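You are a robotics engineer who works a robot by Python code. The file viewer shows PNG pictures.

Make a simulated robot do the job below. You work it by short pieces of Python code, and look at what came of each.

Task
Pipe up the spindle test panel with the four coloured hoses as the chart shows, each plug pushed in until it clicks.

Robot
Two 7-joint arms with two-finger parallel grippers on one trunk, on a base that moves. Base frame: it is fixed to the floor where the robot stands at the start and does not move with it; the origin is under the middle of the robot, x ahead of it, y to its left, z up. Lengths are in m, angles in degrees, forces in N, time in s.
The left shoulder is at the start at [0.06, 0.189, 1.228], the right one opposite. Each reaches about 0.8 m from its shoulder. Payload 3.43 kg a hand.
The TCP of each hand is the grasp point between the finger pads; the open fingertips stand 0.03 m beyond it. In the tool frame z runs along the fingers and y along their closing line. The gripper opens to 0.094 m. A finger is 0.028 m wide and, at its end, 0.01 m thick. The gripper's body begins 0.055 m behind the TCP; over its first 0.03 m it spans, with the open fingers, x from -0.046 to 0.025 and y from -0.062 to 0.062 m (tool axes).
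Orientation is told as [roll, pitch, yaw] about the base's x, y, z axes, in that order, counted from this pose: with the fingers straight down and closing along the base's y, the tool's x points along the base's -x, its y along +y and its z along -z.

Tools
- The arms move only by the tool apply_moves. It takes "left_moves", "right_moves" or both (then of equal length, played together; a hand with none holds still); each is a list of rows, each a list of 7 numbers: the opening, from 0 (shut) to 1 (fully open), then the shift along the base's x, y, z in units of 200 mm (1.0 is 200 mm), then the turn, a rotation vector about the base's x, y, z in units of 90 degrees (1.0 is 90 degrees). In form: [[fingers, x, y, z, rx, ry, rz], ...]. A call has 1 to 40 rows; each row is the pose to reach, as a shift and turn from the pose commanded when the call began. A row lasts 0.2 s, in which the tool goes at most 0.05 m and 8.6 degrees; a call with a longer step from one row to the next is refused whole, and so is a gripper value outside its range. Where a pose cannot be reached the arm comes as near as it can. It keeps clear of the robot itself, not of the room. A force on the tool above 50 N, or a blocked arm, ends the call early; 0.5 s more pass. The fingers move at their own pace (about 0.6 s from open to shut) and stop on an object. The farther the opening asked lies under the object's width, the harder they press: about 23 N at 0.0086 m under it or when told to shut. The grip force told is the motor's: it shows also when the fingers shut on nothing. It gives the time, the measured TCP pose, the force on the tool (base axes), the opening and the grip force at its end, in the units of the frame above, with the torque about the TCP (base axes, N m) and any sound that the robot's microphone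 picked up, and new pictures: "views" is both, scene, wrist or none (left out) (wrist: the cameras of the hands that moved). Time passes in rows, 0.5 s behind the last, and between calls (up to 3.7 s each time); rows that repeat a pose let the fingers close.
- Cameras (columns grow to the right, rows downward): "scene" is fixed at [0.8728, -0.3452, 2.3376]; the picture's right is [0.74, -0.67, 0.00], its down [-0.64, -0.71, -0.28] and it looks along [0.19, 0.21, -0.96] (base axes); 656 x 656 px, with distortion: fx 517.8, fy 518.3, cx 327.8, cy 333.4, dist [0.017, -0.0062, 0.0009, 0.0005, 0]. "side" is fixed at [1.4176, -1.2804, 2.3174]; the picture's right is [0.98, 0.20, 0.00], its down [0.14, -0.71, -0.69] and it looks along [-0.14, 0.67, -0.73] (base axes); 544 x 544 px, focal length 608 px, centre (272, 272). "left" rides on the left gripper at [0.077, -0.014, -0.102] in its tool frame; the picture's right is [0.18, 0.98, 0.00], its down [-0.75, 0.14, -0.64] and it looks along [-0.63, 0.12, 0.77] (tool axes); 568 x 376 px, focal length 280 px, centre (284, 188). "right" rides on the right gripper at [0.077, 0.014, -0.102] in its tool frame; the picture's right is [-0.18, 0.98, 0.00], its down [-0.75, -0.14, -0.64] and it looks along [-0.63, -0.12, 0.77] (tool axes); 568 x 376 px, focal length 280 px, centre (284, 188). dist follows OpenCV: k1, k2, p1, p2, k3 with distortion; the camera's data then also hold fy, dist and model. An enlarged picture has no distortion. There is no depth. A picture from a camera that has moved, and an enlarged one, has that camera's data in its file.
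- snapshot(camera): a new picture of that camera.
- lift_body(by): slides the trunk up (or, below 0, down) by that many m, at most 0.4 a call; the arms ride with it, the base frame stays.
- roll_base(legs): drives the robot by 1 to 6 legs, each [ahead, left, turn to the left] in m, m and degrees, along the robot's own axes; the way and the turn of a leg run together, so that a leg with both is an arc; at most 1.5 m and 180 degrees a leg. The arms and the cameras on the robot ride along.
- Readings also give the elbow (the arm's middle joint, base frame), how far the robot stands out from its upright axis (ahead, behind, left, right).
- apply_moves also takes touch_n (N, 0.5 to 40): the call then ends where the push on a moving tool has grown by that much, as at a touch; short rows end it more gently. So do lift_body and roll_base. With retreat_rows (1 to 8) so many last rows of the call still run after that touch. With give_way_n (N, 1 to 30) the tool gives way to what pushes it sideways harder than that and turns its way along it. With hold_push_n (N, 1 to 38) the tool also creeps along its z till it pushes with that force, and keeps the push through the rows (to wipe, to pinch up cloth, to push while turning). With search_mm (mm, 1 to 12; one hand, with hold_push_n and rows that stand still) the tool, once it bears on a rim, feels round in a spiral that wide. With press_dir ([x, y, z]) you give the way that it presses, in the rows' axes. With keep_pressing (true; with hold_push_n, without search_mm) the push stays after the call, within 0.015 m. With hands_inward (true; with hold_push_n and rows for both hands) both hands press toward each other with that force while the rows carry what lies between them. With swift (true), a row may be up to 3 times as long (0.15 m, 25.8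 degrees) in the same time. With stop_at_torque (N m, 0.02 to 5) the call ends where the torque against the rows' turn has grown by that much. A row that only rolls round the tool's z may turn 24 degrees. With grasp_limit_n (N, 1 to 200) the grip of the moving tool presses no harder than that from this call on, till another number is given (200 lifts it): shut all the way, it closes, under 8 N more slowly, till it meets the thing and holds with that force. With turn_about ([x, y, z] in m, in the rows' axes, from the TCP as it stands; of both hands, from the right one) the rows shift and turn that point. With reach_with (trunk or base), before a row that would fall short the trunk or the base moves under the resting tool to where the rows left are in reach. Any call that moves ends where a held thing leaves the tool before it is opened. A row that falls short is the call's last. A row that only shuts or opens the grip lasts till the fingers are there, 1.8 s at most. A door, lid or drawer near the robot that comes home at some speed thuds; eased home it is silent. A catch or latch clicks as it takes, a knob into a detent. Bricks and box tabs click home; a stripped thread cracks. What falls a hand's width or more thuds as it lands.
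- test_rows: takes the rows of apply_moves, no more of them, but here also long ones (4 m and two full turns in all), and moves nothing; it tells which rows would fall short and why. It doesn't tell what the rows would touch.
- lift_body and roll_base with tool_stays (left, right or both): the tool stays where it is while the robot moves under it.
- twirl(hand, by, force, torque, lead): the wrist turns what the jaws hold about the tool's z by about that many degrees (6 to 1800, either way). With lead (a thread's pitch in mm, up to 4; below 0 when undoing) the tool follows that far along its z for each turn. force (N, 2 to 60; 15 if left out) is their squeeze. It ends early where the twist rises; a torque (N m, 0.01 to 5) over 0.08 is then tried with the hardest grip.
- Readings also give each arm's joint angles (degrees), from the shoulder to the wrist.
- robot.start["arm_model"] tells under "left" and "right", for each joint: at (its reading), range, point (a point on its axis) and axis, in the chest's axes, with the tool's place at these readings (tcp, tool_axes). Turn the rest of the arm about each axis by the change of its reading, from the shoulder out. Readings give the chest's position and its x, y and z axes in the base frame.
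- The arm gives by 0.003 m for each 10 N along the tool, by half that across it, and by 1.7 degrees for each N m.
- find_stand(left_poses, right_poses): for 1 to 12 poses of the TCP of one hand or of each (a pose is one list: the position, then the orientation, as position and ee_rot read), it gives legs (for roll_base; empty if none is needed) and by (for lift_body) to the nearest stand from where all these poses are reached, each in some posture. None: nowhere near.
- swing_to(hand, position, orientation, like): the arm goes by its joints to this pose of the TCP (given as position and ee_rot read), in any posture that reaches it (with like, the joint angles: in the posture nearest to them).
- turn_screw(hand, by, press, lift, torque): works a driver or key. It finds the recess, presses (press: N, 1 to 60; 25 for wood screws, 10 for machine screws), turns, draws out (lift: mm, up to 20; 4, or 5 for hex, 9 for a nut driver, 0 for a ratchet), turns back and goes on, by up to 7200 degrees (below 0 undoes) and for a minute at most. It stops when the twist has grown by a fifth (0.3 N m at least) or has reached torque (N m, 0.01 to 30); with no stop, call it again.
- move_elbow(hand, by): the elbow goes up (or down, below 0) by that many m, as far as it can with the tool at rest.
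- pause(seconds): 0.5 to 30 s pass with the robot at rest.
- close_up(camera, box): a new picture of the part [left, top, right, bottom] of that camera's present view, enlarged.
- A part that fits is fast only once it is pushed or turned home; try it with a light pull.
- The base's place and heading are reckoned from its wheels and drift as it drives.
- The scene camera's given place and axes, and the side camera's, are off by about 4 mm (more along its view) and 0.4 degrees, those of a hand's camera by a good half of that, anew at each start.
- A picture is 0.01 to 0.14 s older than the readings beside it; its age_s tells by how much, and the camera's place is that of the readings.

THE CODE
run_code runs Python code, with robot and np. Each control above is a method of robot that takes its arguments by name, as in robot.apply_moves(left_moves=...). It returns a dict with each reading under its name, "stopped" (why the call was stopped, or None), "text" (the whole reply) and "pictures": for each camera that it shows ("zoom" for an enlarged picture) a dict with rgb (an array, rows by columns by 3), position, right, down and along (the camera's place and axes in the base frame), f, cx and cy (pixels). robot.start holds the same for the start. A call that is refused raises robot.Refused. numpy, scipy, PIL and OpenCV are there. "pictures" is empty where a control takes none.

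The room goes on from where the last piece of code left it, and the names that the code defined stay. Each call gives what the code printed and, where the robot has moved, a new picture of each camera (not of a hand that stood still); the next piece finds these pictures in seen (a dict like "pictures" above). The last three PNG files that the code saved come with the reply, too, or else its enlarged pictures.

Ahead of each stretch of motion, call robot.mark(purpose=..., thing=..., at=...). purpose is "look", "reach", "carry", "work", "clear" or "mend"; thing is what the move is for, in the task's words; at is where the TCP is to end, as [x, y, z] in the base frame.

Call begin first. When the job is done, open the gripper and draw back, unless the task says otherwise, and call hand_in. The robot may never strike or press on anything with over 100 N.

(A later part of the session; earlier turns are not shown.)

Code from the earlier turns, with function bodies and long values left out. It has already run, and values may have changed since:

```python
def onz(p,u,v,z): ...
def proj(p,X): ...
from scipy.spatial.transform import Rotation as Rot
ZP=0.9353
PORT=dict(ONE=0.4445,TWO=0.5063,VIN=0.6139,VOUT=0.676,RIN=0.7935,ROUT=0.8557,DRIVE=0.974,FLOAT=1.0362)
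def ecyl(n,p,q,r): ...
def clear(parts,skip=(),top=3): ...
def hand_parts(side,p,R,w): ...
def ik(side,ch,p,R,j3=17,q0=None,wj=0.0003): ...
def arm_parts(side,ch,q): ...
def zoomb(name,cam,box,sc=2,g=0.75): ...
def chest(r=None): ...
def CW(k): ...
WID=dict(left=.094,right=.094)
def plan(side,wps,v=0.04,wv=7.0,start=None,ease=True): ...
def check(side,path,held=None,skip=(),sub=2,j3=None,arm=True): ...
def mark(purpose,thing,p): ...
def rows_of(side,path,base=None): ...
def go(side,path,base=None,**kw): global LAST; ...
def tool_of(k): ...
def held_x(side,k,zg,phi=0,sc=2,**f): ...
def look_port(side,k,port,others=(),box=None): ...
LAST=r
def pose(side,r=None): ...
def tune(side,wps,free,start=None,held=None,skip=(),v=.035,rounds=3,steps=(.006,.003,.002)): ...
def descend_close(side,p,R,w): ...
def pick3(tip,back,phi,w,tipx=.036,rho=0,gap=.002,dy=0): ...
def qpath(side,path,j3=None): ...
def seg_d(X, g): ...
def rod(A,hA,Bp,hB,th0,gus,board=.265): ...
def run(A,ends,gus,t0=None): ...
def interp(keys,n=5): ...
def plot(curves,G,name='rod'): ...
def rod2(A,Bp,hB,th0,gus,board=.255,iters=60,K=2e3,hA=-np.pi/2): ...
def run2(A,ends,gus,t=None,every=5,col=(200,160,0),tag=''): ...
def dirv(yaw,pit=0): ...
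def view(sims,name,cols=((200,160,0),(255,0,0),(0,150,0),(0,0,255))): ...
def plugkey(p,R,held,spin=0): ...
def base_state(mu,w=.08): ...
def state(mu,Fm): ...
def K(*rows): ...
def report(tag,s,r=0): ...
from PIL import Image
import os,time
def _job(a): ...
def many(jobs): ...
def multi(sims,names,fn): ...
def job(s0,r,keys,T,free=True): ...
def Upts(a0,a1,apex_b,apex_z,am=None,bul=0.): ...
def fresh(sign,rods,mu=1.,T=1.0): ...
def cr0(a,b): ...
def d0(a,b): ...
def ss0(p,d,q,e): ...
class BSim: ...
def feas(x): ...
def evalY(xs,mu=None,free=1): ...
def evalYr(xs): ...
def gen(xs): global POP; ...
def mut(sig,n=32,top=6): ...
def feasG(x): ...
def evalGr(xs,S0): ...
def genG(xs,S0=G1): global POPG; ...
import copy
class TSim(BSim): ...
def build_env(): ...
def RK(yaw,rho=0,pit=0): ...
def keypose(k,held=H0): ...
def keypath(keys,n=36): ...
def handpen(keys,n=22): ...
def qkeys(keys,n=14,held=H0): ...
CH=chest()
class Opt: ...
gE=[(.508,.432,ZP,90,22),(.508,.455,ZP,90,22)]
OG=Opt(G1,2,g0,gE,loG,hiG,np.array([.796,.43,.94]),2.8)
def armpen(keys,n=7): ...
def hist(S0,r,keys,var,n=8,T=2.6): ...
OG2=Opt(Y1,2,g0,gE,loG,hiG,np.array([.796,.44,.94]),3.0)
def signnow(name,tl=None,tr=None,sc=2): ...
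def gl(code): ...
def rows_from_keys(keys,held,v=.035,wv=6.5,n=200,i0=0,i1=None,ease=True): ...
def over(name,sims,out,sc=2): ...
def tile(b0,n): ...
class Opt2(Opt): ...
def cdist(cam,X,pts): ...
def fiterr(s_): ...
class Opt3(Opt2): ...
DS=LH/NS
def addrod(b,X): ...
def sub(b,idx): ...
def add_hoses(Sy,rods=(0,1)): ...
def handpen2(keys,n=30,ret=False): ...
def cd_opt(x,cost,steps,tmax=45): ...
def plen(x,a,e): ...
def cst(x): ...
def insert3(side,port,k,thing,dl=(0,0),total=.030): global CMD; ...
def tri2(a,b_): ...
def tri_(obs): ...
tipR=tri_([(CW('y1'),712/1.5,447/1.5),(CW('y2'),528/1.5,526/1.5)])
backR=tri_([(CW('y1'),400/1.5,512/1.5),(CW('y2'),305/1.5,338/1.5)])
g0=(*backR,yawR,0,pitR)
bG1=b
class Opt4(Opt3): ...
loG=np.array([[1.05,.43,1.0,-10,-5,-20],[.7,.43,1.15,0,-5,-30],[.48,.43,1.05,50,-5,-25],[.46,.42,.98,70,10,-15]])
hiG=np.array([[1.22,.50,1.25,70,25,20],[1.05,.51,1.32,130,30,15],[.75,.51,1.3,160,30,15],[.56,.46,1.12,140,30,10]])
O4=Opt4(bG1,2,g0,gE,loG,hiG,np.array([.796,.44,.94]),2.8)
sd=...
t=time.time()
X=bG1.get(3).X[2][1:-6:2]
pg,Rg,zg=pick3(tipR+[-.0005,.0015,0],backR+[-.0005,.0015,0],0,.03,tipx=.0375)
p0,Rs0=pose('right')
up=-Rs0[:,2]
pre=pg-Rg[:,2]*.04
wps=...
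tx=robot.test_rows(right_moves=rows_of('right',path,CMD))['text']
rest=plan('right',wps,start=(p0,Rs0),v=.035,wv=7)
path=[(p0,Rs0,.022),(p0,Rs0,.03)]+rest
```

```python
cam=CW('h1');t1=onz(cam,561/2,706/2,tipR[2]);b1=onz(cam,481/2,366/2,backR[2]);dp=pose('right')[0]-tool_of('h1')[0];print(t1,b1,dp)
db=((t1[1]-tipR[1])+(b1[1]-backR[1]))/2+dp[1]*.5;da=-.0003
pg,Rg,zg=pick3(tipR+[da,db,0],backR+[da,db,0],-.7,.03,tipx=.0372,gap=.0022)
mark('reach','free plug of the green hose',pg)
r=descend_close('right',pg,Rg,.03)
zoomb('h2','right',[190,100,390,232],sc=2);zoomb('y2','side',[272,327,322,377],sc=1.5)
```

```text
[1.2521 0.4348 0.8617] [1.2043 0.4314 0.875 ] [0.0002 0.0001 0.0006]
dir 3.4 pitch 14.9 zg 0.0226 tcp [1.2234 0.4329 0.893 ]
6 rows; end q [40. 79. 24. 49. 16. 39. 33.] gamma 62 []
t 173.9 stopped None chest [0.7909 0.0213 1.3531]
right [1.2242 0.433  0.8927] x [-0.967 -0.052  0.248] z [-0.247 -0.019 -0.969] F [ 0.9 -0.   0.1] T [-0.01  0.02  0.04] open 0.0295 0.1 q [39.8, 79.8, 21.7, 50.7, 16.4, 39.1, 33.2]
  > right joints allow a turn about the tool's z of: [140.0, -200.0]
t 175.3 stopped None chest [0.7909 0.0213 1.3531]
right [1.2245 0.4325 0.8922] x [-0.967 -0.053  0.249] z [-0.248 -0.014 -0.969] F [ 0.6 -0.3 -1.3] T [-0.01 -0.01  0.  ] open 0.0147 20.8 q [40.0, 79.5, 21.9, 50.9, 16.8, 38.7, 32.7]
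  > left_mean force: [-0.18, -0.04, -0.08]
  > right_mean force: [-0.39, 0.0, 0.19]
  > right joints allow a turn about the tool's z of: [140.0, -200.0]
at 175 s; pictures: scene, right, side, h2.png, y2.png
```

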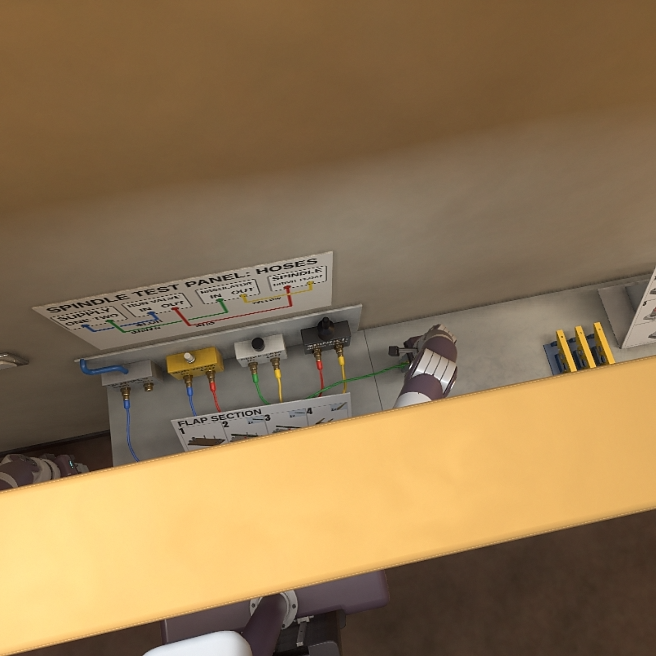

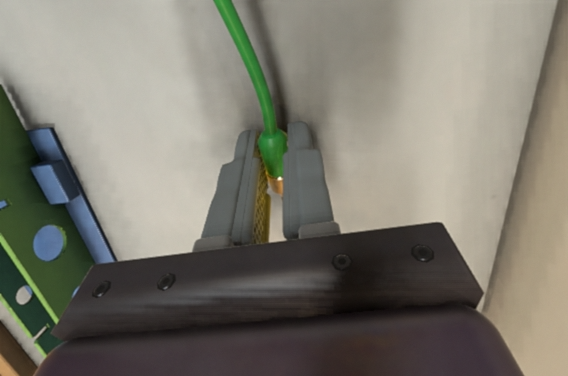

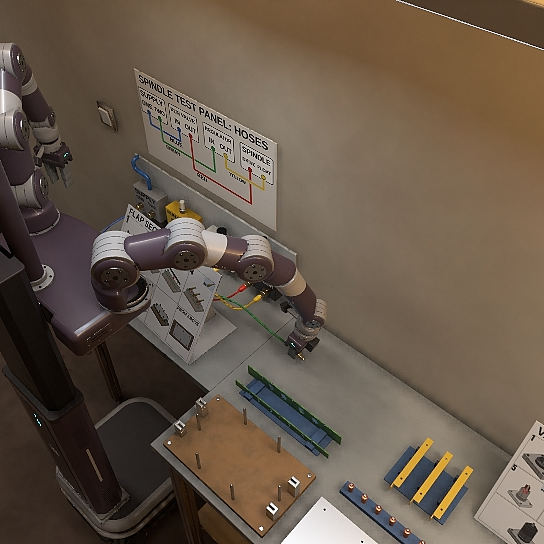

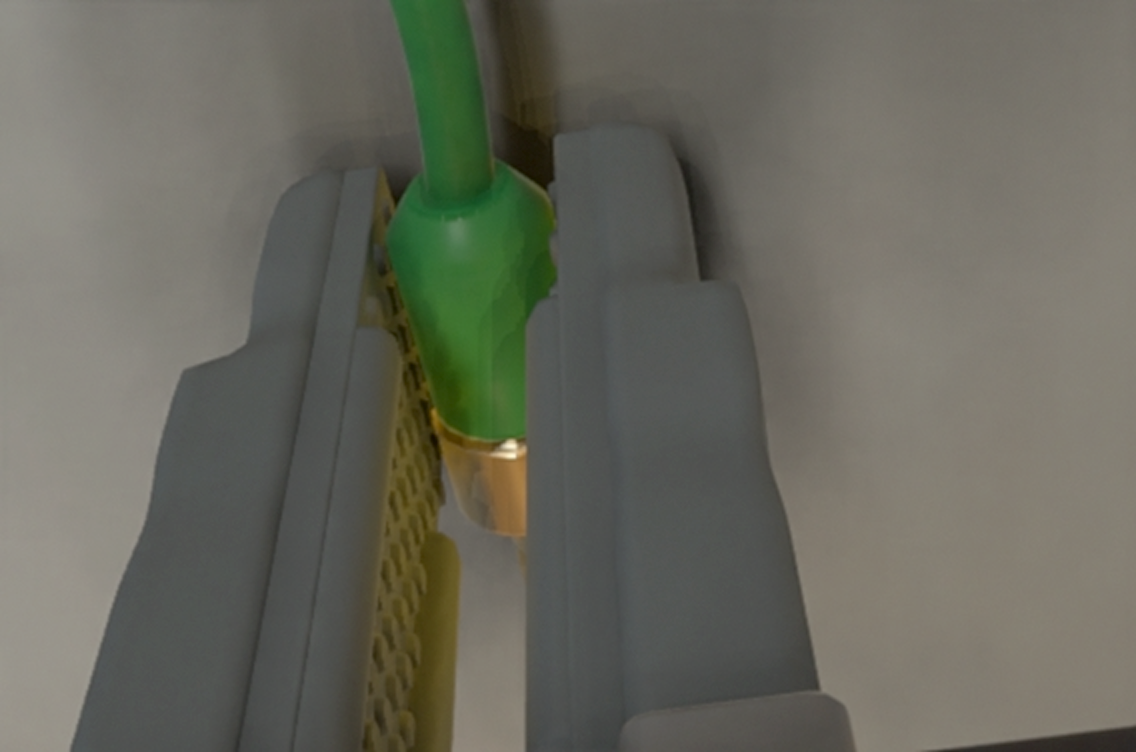

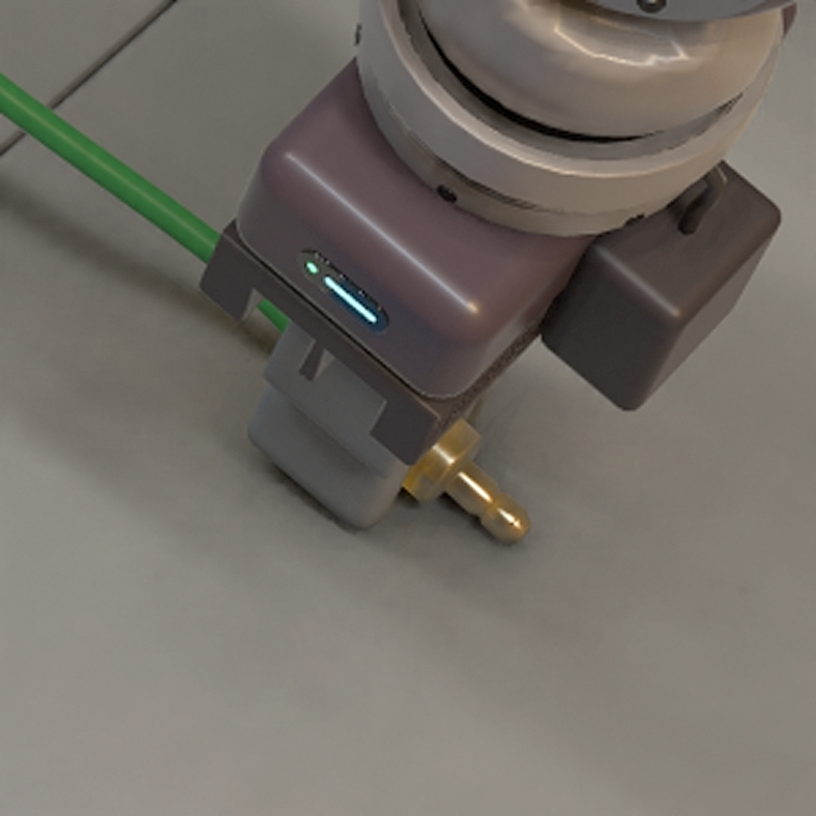

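```python
p0,Rs0=pose('right');hp=np.degrees(np.arcsin(Rs0[2,0]));phi=hp-14.9;zg=(p0[2]-(.8615+.0365*np.sin(np.radians(14.9))))/-Rs0[2,2];print(hp,phi,zg)
HELD=held_x('right','h2',zg,phi,col0=(518,537),col1=(498,440),back=(461,203));print(HELD);H0=HELD
tipW=p0+Rs0@HELD[0];pb=tipW-.0527*Rs0@HELD[1];print(tipW,pb,tipR,backR)
ax=Rs0@HELD[1];g0=(*pb,np.degrees(np.arctan2(ax[1],ax[0])),0,np.degrees(np.arcsin(-ax[2])));print(keypose(g0,HELD)[0]-p0,np.degrees(Rot.from_matrix(keypose(g0,HELD)[1]@Rs0.T).as_rotvec()))
build_env();add_hoses(bG1.get(3),(0,1))
Xb=np.array([[.616,.455,ZP],[.613,.40,.931],[.622,.35,.925],[.60,.28,.92],[.53,.25,.915],[.46,.28,.92],[.44,.35,.925],[.446,.455,ZP]])
for i in range(len(Xb)-1):ecyl('hoseb',Xb[i],Xb[i+1],.005)
q=np.array(LAST['right_joint angles'])
for rho in(14,17,20,23,26):
    for gap in(.4305,.455,.468):
        p,R=keypose((PORT['TWO'],gap,ZP,90,rho,0),HELD);qq,e=ik('right',CH,p,R,25,np.array([-47,84,26,14,20,42,33.]));ap,_=arm_parts('right',CH,qq)
        print(rho,gap,qq.round(),round(e,4),clear(hand_parts('right',p,R,.016),skip=(('fing','port_TWO'),),top=2),clear(ap,top=1))
```

```text
14.392854697664191 -0.5071453023358092 0.02199796899458828
tip distances [0.0361 0.0361 0.0367]
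(array([-0.0363,  0.    ,  0.0223]), array([-1.    ,  0.    ,  0.0089]))
[1.2541 0.4341 0.8615] [1.2032 0.4314 0.8751] [1.2537 0.4336 0.8617] [1.2036 0.4306 0.875 ]
[ 0. -0.  0.] [ 0.0486  0.0026 -0.013 ]
14 0.4305 [-49.  94.  16.   7.  11.  52.  43.] 0.0 [(21.5, 'box', 'blk_sup'), (34.8, 'fing', 'plug_ONE')] [(38.9, 'fore', 'sign')]
14 0.455 [-47. 109. -12.  20.  11.  53.  41.] 0.004 [(9.2, 'box', 'blk_sup'), (15.9, 'body', 'blk_sup')] [(49.4, 'fore', 'sign')]
14 0.468 [-46. 109. -12.  20.  11.  52.  40.] 0.0103 [(3.0, 'body', 'blk_sup'), (4.1, 'fing', 'hex_TWO')] [(53.6, 'fore', 'sign')]
17 0.4305 [-48.  88.  24.  10.  15.  46.  39.] 0.0 [(21.1, 'box', 'blk_sup'), (34.5, 'fing', 'plug_ONE')] [(38.8, 'fore', 'sign')]
17 0.455 [-46. 104.  -1.  14.  14.  51.  38.] 0.0 [(8.3, 'box', 'blk_sup'), (15.8, 'body', 'blk_sup')] [(49.1, 'fore', 'sign')]
17 0.468 [-45. 109. -12.  20.  15.  51.  37.] 0.0053 [(2.8, 'body', 'blk_sup'), (4.1, 'fing', 'hex_TWO')] [(38.8, 'wrist', 'chart')]
20 0.4305 [-47.  83.  25.  19.  21.  39.  33.] 0.0 [(21.1, 'box', 'blk_sup'), (34.4, 'fing', 'plug_ONE')] [(39.1, 'fore', 'sign')]
20 0.455 [-45.  97.  13.   7.  18.  49.  35.] 0.0 [(8.4, 'box', 'blk_sup'), (15.9, 'body', 'blk_sup')] [(46.9, 'fore', 'sign')]
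20 0.468 [-44. 110. -12.  20.  18.  50.  34.] 0.0006 [(3.0, 'body', 'blk_sup'), (3.0, 'body', 'blk_val')] [(34.6, 'wrist', 'chart')]
23 0.4305 [-46.  81.  25.  25.  28.  34.  26.] 0.0 [(20.9, 'box', 'blk_sup'), (30.9, 'box', 'blk_val')] [(38.7, 'fore', 'sign')]
23 0.455 [-45.  93.  21.   5.  22.  46.  31.] 0.0 [(7.6, 'box', 'blk_sup'), (15.8, 'body', 'blk_sup')] [(45.7, 'fore', 'sign')]
23 0.468 [-44. 100.   8.  10.  22.  48.  31.] 0.0 [(2.8, 'body', 'blk_sup'), (2.9, 'body', 'blk_val')] [(34.7, 'wrist', 'chart')]
26 0.4305 [-46.  79.  27.  28.  35.  31.  18.] 0.0 [(20.9, 'box', 'blk_sup'), (27.4, 'box', 'blk_val')] [(37.2, 'fore', 'sign')]
26 0.455 [-44.  88.  25.  11.  28.  41.  25.] 0.0 [(7.7, 'box', 'blk_sup'), (15.8, 'body', 'blk_val')] [(47.1, 'fore', 'sign')]
26 0.468 [-43.  96.  16.   7.  26.  45.  27.] 0.0 [(2.8, 'body', 'blk_val'), (3.0, 'body', 'blk_sup')] [(35.7, 'wrist', 'chart')]
at 175 s; pictures: none, as the robot has not moved
```

```python
eT=(PORT['TWO'],.4305,ZP+.0003,90,25,0);gE=[eT,(PORT['TWO'],.455,ZP,90,25,0)]
cands=[np.array(v,float) for v in(
 [[1.15,.465,1.07,18,8,0],[.86,.472,1.235,58,14,-13],[.58,.462,1.15,115,20,-15],[.497,.433,.99,102,24,-4]],
 [[1.14,.46,1.04,18,6,3],[.87,.468,1.19,55,12,-10],[.60,.458,1.13,105,20,-12],[.505,.433,.99,97,24,-4]],
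 [[1.14,.46,1.04,18,6,3],[.87,.468,1.19,45,12,-8],[.60,.458,1.15,85,20,-10],[.51,.433,1.0,90,24,-4]],
 [[1.14,.46,1.04,18,6,3],[.87,.468,1.20,65,12,-10],[.59,.46,1.14,130,20,-15],[.49,.433,.99,110,24,-4]])]
b=copy.deepcopy(bG1);b.gj[:]=[1.7,2.2,1.0,1.4];X=b.X[:,0,2].T;b.run2(.2,2,[[(X[-2].copy(),(X[-1]-X[-2])/DS,0),K(g0)[0]]]*4);b.Th[:,2]=0;bG2=b
t=time.time();b=tile(bG2,len(cands));b.run2(3.,2,[K(g0,*map(tuple,x),*gE) for x in cands for _ in range(4)]);b.run2(.5);b.rep('last');print(b.peak.round(2),time.time()-t)
for x in cands:print(handpen2([g0,*x,eT],40,ret=True)[1][:4])
multi([b.get(i) for i in(1,2,5,6,9,10)],['0 gj2.2','0 gj1','1 gj2.2','1 gj1','2 gj2.2','2 gj1'],'m1')
```

```text
last
  mu 1.0 ms 0.6 Fmax 0.48 gj 1.7 | c [ -8. -17.] rot -2.7 tilt 0.0 max 0.0 Mt/Mr 0.16 F [ 0.29 -0.19 -0.25] Fz 0.17
  mu 0.8 ms 0.95 Fmax 0.48 gj 2.2 | c [ -8. -17.] rot -2.7 tilt 0.0 max 0.0 Mt/Mr 0.42 F [ 0.29 -0.23 -0.28] Fz 0.16
  mu 1.0 ms 0.5 Fmax 0.45 gj 1.0 | c [ -8. -17.] rot -2.7 tilt 0.0 max 0.0 Mt/Mr 0.21 F [ 0.29 -0.32 -0.08] Fz 0.26
  mu 0.8 ms 0.8 Fmax 0.5 gj 1.4 | c [ -8. -17.] rot -2.7 tilt 0.0 max 0.0 Mt/Mr 0.3 F [ 0.27 -0.26 -0.22] Fz 0.21
  mu 1.0 ms 0.6 Fmax 0.48 gj 1.7 | c [ -7. -18.] rot -3.2 tilt 0.0 max 0.0 Mt/Mr 0.25 F [ 0.27 -0.21 -0.26] Fz 0.15
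  mu 0.8 ms 0.95 Fmax 0.48 gj 2.2 | c [ -8. -17.] rot -2.7 tilt 0.0 max 0.0 Mt/Mr 0.73 F [ 0.27 -0.27 -0.32] Fz 0.12
  mu 1.0 ms 0.5 Fmax 0.45 gj 1.0 | c [ -7. -18.] rot -3.4 tilt 0.0 max 0.0 Mt/Mr 0.36 F [ 0.22 -0.36 -0.06] Fz 0.22
  mu 0.8 ms 0.8 Fmax 0.5 gj 1.4 | c [ -8. -17.] rot -2.7 tilt 0.0 max 0.0 Mt/Mr 0.52 F [ 0.25 -0.29 -0.26] Fz 0.17
  mu 1.0 ms 0.6 Fmax 0.48 gj 1.7 | c [ -7. -17.] rot -2.7 tilt 0.0 max 0.0 Mt/Mr 0.22 F [ 0.28 -0.21 -0.26] Fz 0.16
  mu 0.8 ms 0.95 Fmax 0.48 gj 2.2 | c [ -8. -17.] rot -2.7 tilt 0.0 max 0.0 Mt/Mr 0.72 F [ 0.27 -0.27 -0.32] Fz 0.12
  mu 1.0 ms 0.5 Fmax 0.45 gj 1.0 | c [ -7. -18.] rot -3.4 tilt 0.0 max 0.0 Mt/Mr 0.37 F [ 0.23 -0.36 -0.07] Fz 0.21
  mu 0.8 ms 0.8 Fmax 0.5 gj 1.4 | c [ -8. -17.] rot -2.7 tilt 0.0 max 0.0 Mt/Mr 0.53 F [ 0.25 -0.29 -0.26] Fz 0.16
  mu 1.0 ms 0.6 Fmax 0.48 gj 1.7 | c [ -7. -17.] rot -3.0 tilt 0.0 max 0.0 Mt/Mr 0.32 F [ 0.26 -0.23 -0.28] Fz 0.13
  mu 0.8 ms 0.95 Fmax 0.48 gj 2.2 | c [ -8. -17.] rot -2.7 tilt 0.0 max 0.0 Mt/Mr 0.68 F [ 0.27 -0.26 -0.31] Fz 0.12
  mu 1.0 ms 0.5 Fmax 0.45 gj 1.0 | c [ -7. -18.] rot -3.2 tilt 0.0 max 0.0 Mt/Mr 0.37 F [ 0.23 -0.36 -0.07] Fz 0.22
  mu 0.8 ms 0.8 Fmax 0.5 gj 1.4 | c [ -8. -17.] rot -2.7 tilt 0.0 max 0.0 Mt/Mr 0.51 F [ 0.25 -0.29 -0.25] Fz 0.17
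[0.5  0.51 0.46 0.5  0.74 0.7  0.69 0.82 0.73 0.66 0.68 0.79 0.74 0.73
 0.69 0.81] 27.559634685516357
[(21.7, ('plug', 'port_TWO')), (26.0, ('plug', 'blk_sup')), (26.9, ('fing', 'port_TWO')), (27.7, ('plug', 'hex_TWO'))]
[(20.3, ('plug', 'port_TWO')), (24.9, ('plug', 'blk_sup')), (26.8, ('plug', 'hex_TWO')), (27.6, ('fing', 'port_TWO'))]
[(21.2, ('plug', 'port_TWO')), (26.3, ('plug', 'blk_sup')), (27.4, ('plug', 'hex_TWO')), (29.2, ('fing', 'port_TWO'))]
[(21.7, ('plug', 'port_TWO')), (26.2, ('cam', 'sign')), (26.6, ('fing', 'port_TWO')), (26.8, ('box', 'blk_sup'))]
at 175 s; pictures: m1.png
```

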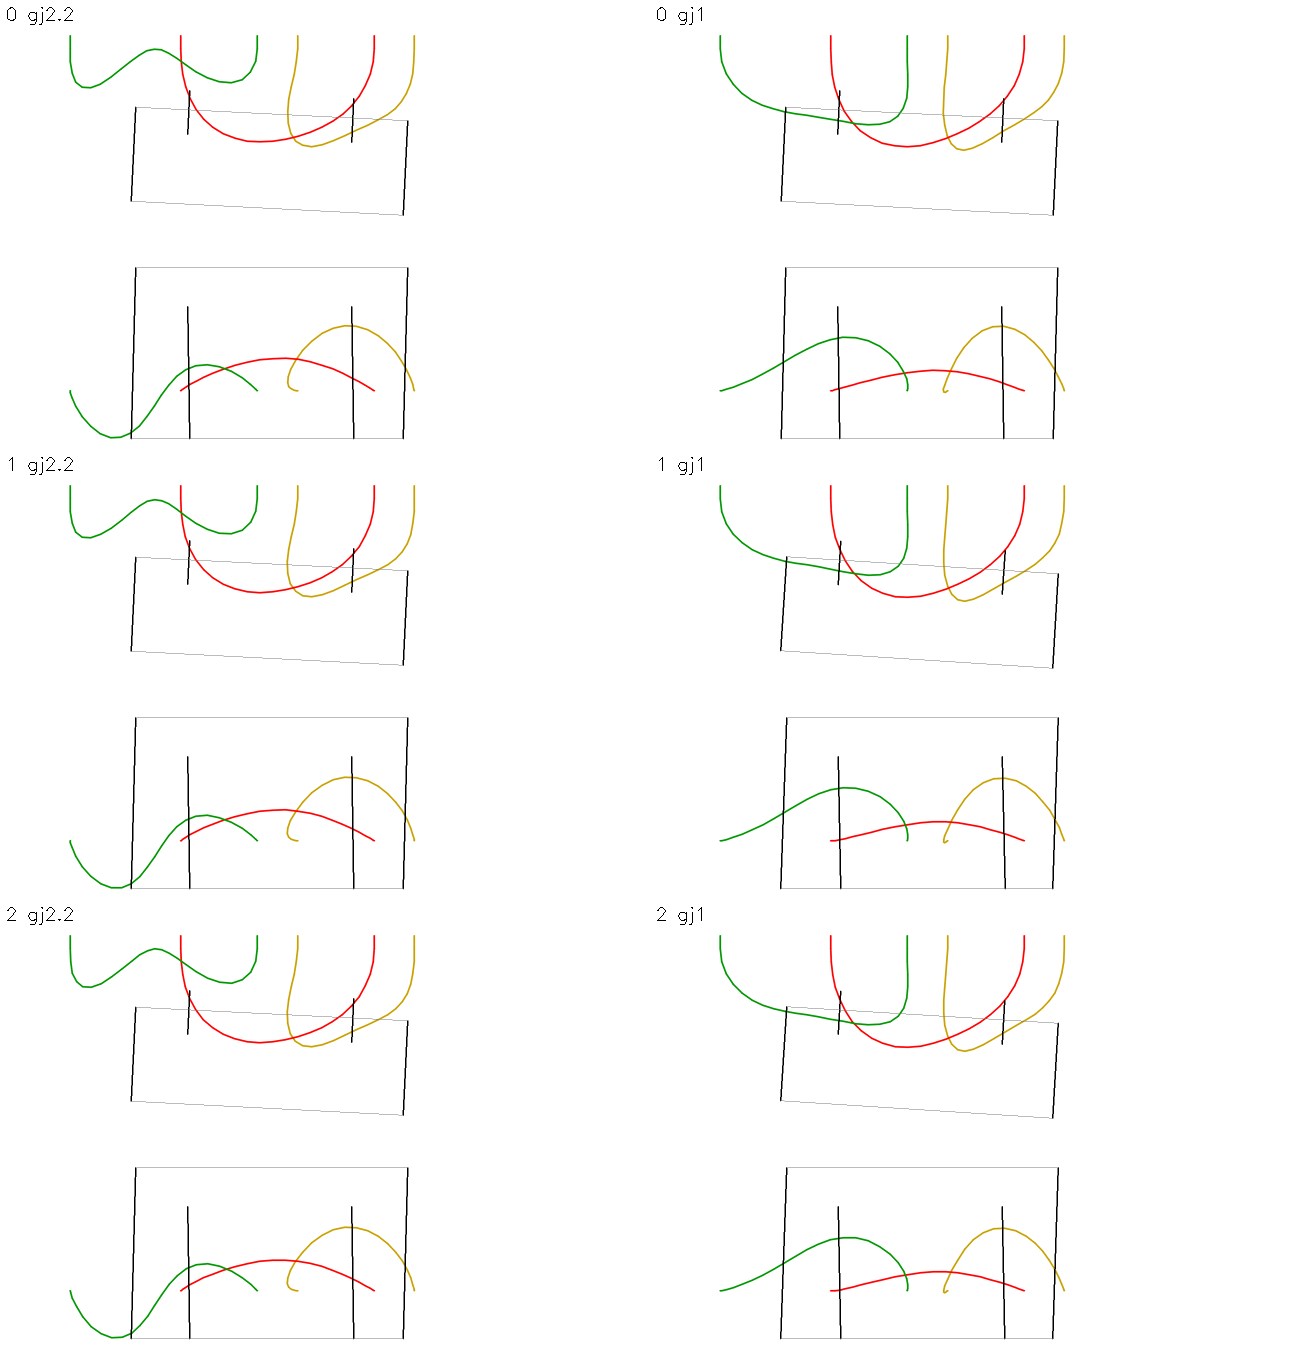

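```python
xT=np.array([[1.155,.467,1.085,17,8,0],[.86,.472,1.245,57,14,-13],[.58,.462,1.15,115,20,-15],[.497,.433,.99,102,24,-4]])
keysT=[g0,*xT,eT];kpT=keypath(keysT,240);isT=int(np.argmin(np.abs(kpT[:,0]-.56)));print(kpT[isT])
pT1,_=rows_from_keys(keysT,HELD,n=240,i1=isT+1,v=.04,wv=7);pT2,_=rows_from_keys(keysT,HELD,n=240,i0=isT,v=.028)
check('right',pT1+pT2,held=HELD,skip=(('fing','bench2'),('plug','bench2')));qpath('right',pT1+pT2);print(len(pT1),len(pT2))
pe,Re=pT2[-1][:2];full=pT1+pT2+[(pe+[0,.02,0],Re,0),(pe+[0,.038,0],Re,0)]
tx=robot.test_rows(right_moves=rows_of('right',full[-40:] if len(full)>40 else full))['text'];print(len(full),tx)
pl,Rl=pose('left');LP=np.concatenate(list(hand_parts('left',pl,Rl,.04).values()));ql=np.array(LAST['left_joint angles']);LA=np.concatenate(list(arm_parts('left',chest(),ql)[0].values()))
from scipy.spatial import cKDTree
T_=cKDTree(np.r_[LP,LA]);print('left arm gap',min(T_.query(np.concatenate(list(hand_parts('right',p,R,.016).values())))[0].min() for p,R,w in full))
```

```text
[  0.5594   0.4584   1.1295 114.3892  20.7296 -14.3159]
37 rows; end q [-46.  83.  22.  27.  32.  33.  21.] gamma 42 [(6.8, 35, 'plug', 'port_TWO'), (19.0, 35, 'plug', 'hex_TWO')]
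[[17, 37, 33], [17, 33, 32], [17, 30, 32], [16, 27, 32], [15, 25, 32], [14, 24, 32], [13, 23, 32], [11, 22, 33], [9, 21, 35], [7, 22, 38], [4, 22, 41], [2, 23, 45], [0, 24, 47], [-2, 25, 49], [-2, 25, 50], [-1, 25, 47], [2, 25, 42], [6, 24, 35], [10, 24, 27], [15, 25, 19], [19, 26, 11], [23, 27, 3], [26, 29, -4], [28, 31, -9], [30, 33, -11], [30, 32, -10], [30, 32, -9], [30, 33, -7], [30, 33, -4], [29, 34, -1], [29, 35, 3], [28, 36, 7], [28, 37, 11], [29, 38, 14], [30, 36, 18], [31, 34, 20], [32, 33, 21]]
27 10
39 every row is in reach
left arm gap 0.13655600238558913
at 175 s; pictures: scene, side
```

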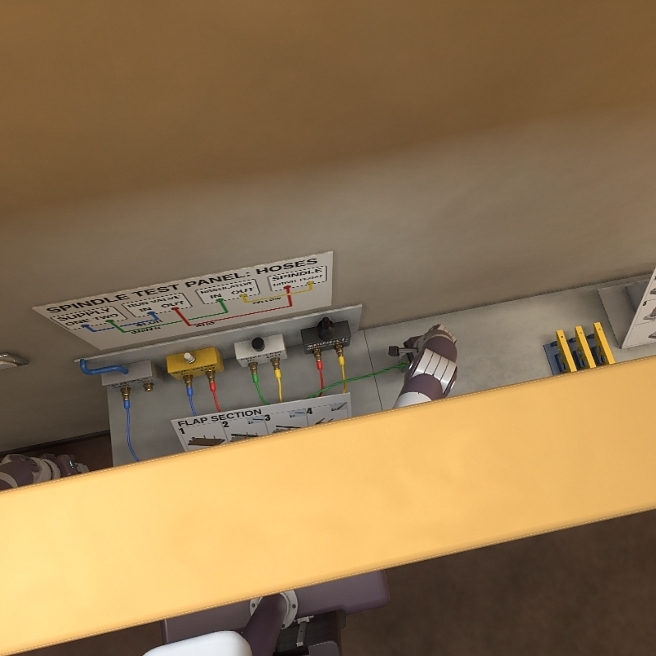

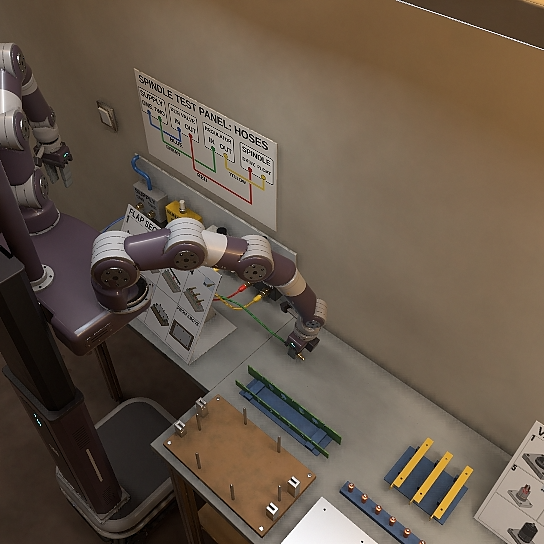

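```python
mark('carry','green hose plug to SUPPLY TWO',pT2[-1][0])
r=go('right',pT1)
zoomb('sg1','scene',[110,320,370,470],sc=2);zoomb('sd1','side',[110,160,310,360],sc=2)
b=copy.deepcopy(bG2);b.run2(2.6,2,[K(*map(tuple,kpT[:isT+1:3]),tuple(kpT[isT]))]*4);b.run2(.4);bG3=b;over('sg1',[b.get(i) for i in range(4)],'sg1o')
```

```text
t 181.9 stopped None chest [0.7876 0.0221 1.3518]
right [0.5605 0.4713 1.1534] x [ 0.397 -0.881 -0.257] z [-0.42   0.075 -0.905] F [ 0.9 -0.  -0.3] T [-0.02 -0.01 -0.04] open 0.0147 21.2 q [-41.5, 44.3, 24.4, 62.2, 29.6, 32.3, -8.5]
  > right joints allow a turn about the tool's z of: [180.0, -170.0]
at 182 s; pictures: scene, right, side, sg1.png, sd1.png, sg1o.png
```

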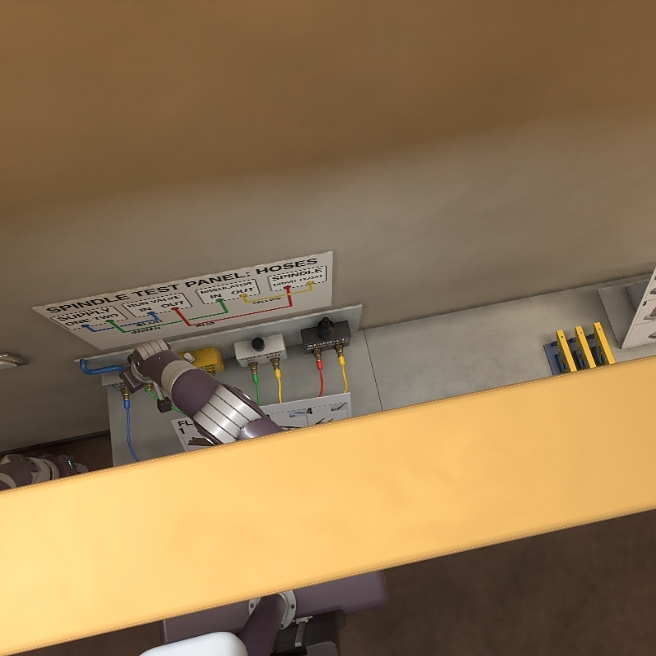

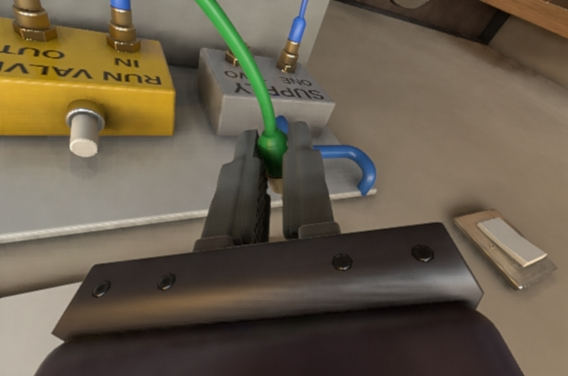

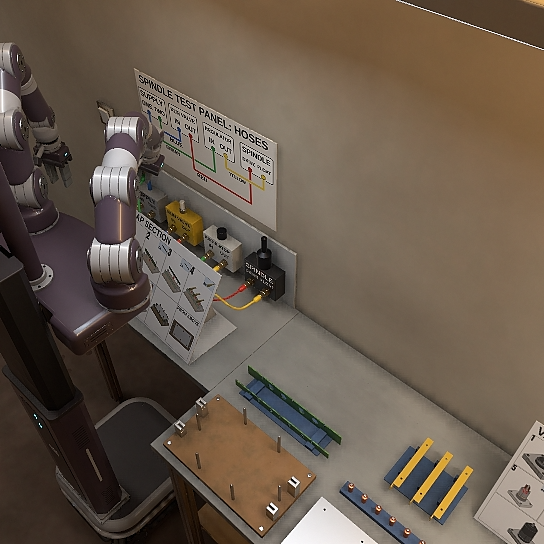

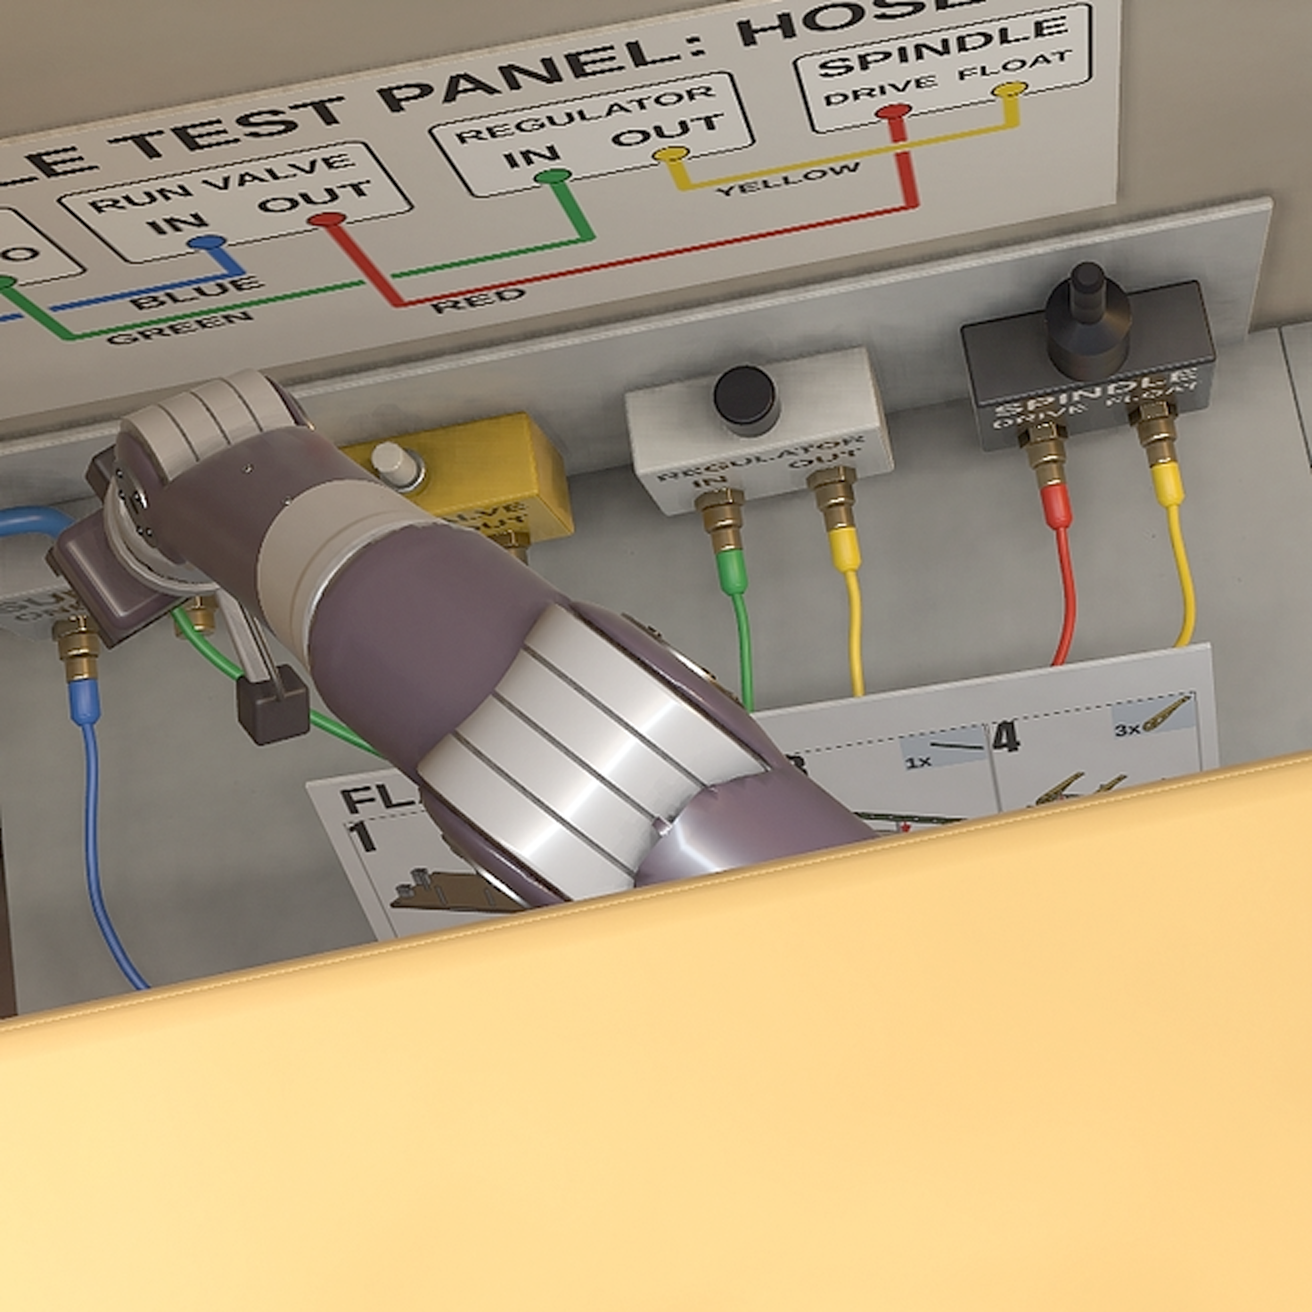

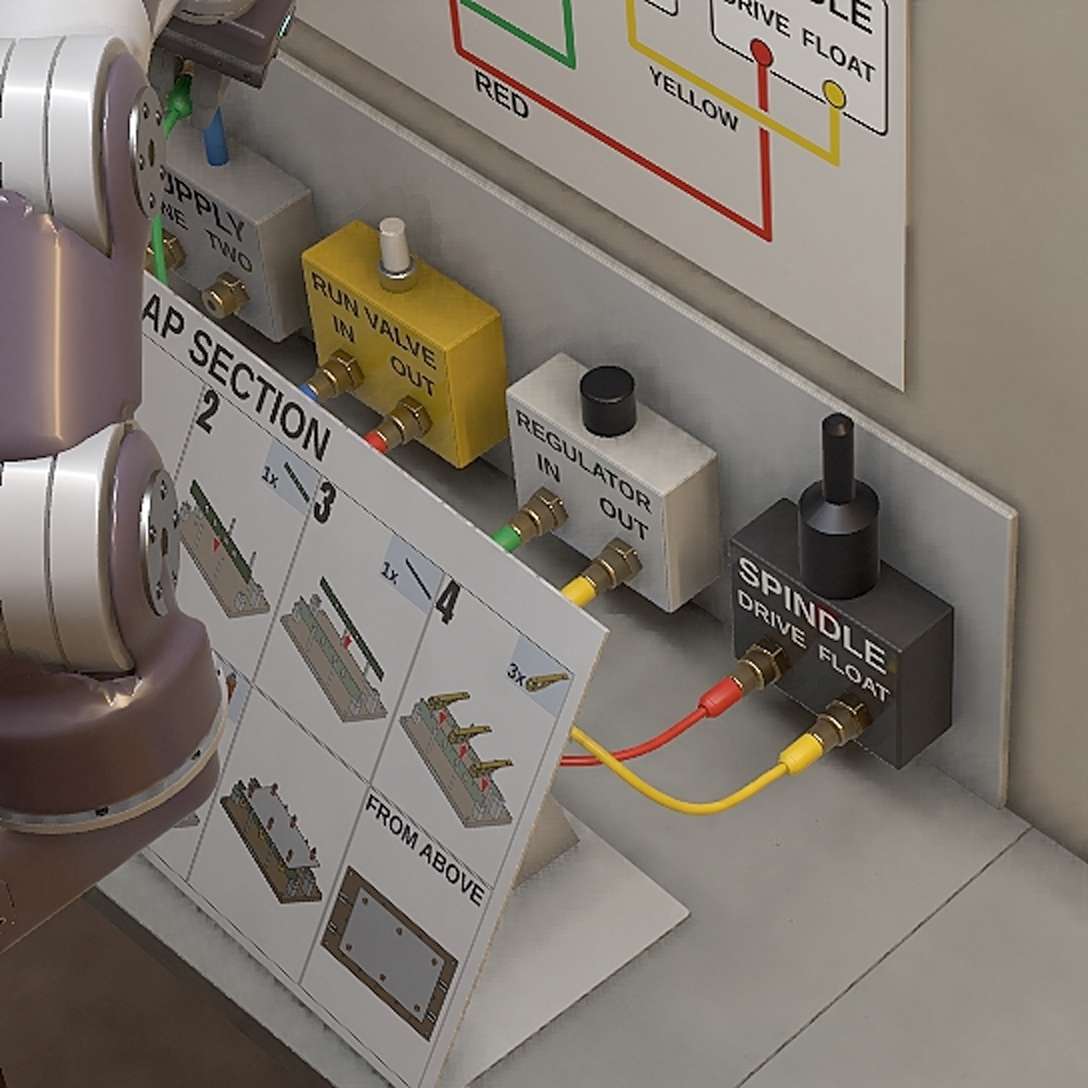

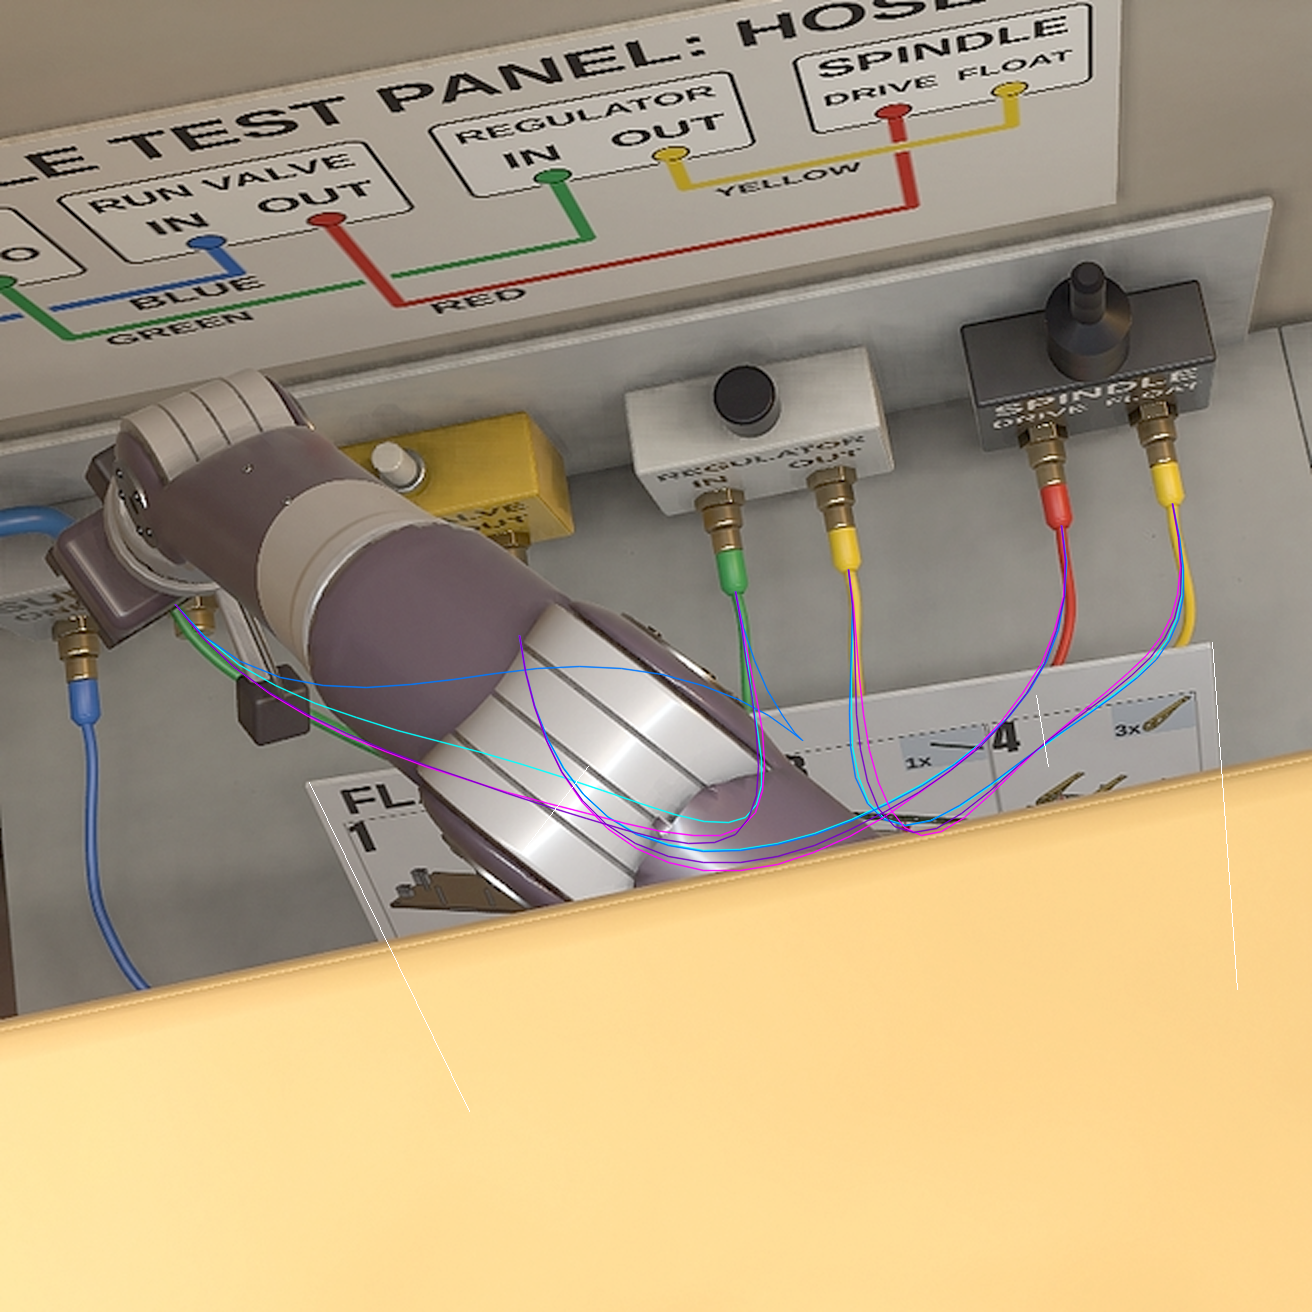

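```python
check('right',pT2,held=HELD)
r=go('right',pT2)
zoomb('sg1','scene',[110,320,370,470],sc=2);zoomb('h6','right',[190,100,390,232],sc=2,g=.55)
look_port('right','h5','TWO',('ONE',),box=[170,90,470,288])
Image.open('sg1.png').save('sg1b.png');Image.open('h6.png').save('h6b.png')
```

```text
10 rows; end q [-46.  82.  24.  27.  33.  33.  20.] gamma 43 [(6.8, 8, 'plug', 'port_TWO'), (19.0, 8, 'plug', 'hex_TWO')]
t 184.4 stopped None chest [0.7872 0.0221 1.3518]
right [0.5192 0.4458 0.9524] x [-0.005 -1.    -0.01 ] z [-0.428  0.012 -0.904] F [-0.1 -0.2 -0.4] T [0.04 0.   0.03] open 0.0147 21.4 q [-45.7, 82.0, 16.5, 39.3, 37.9, 28.1, 14.2]
  > right joints allow a turn about the tool's z of: [160.0, -200.0]
tip-port [ 0.0019 -0.0077 -0.0009] axis [0.0016 1.     0.002 ] {'TWO': array([473., 474.]), 'ONE': array([779., 324.])}
at 184 s; pictures: scene, right, side, o1.png, sg1b.png, h6b.png
```

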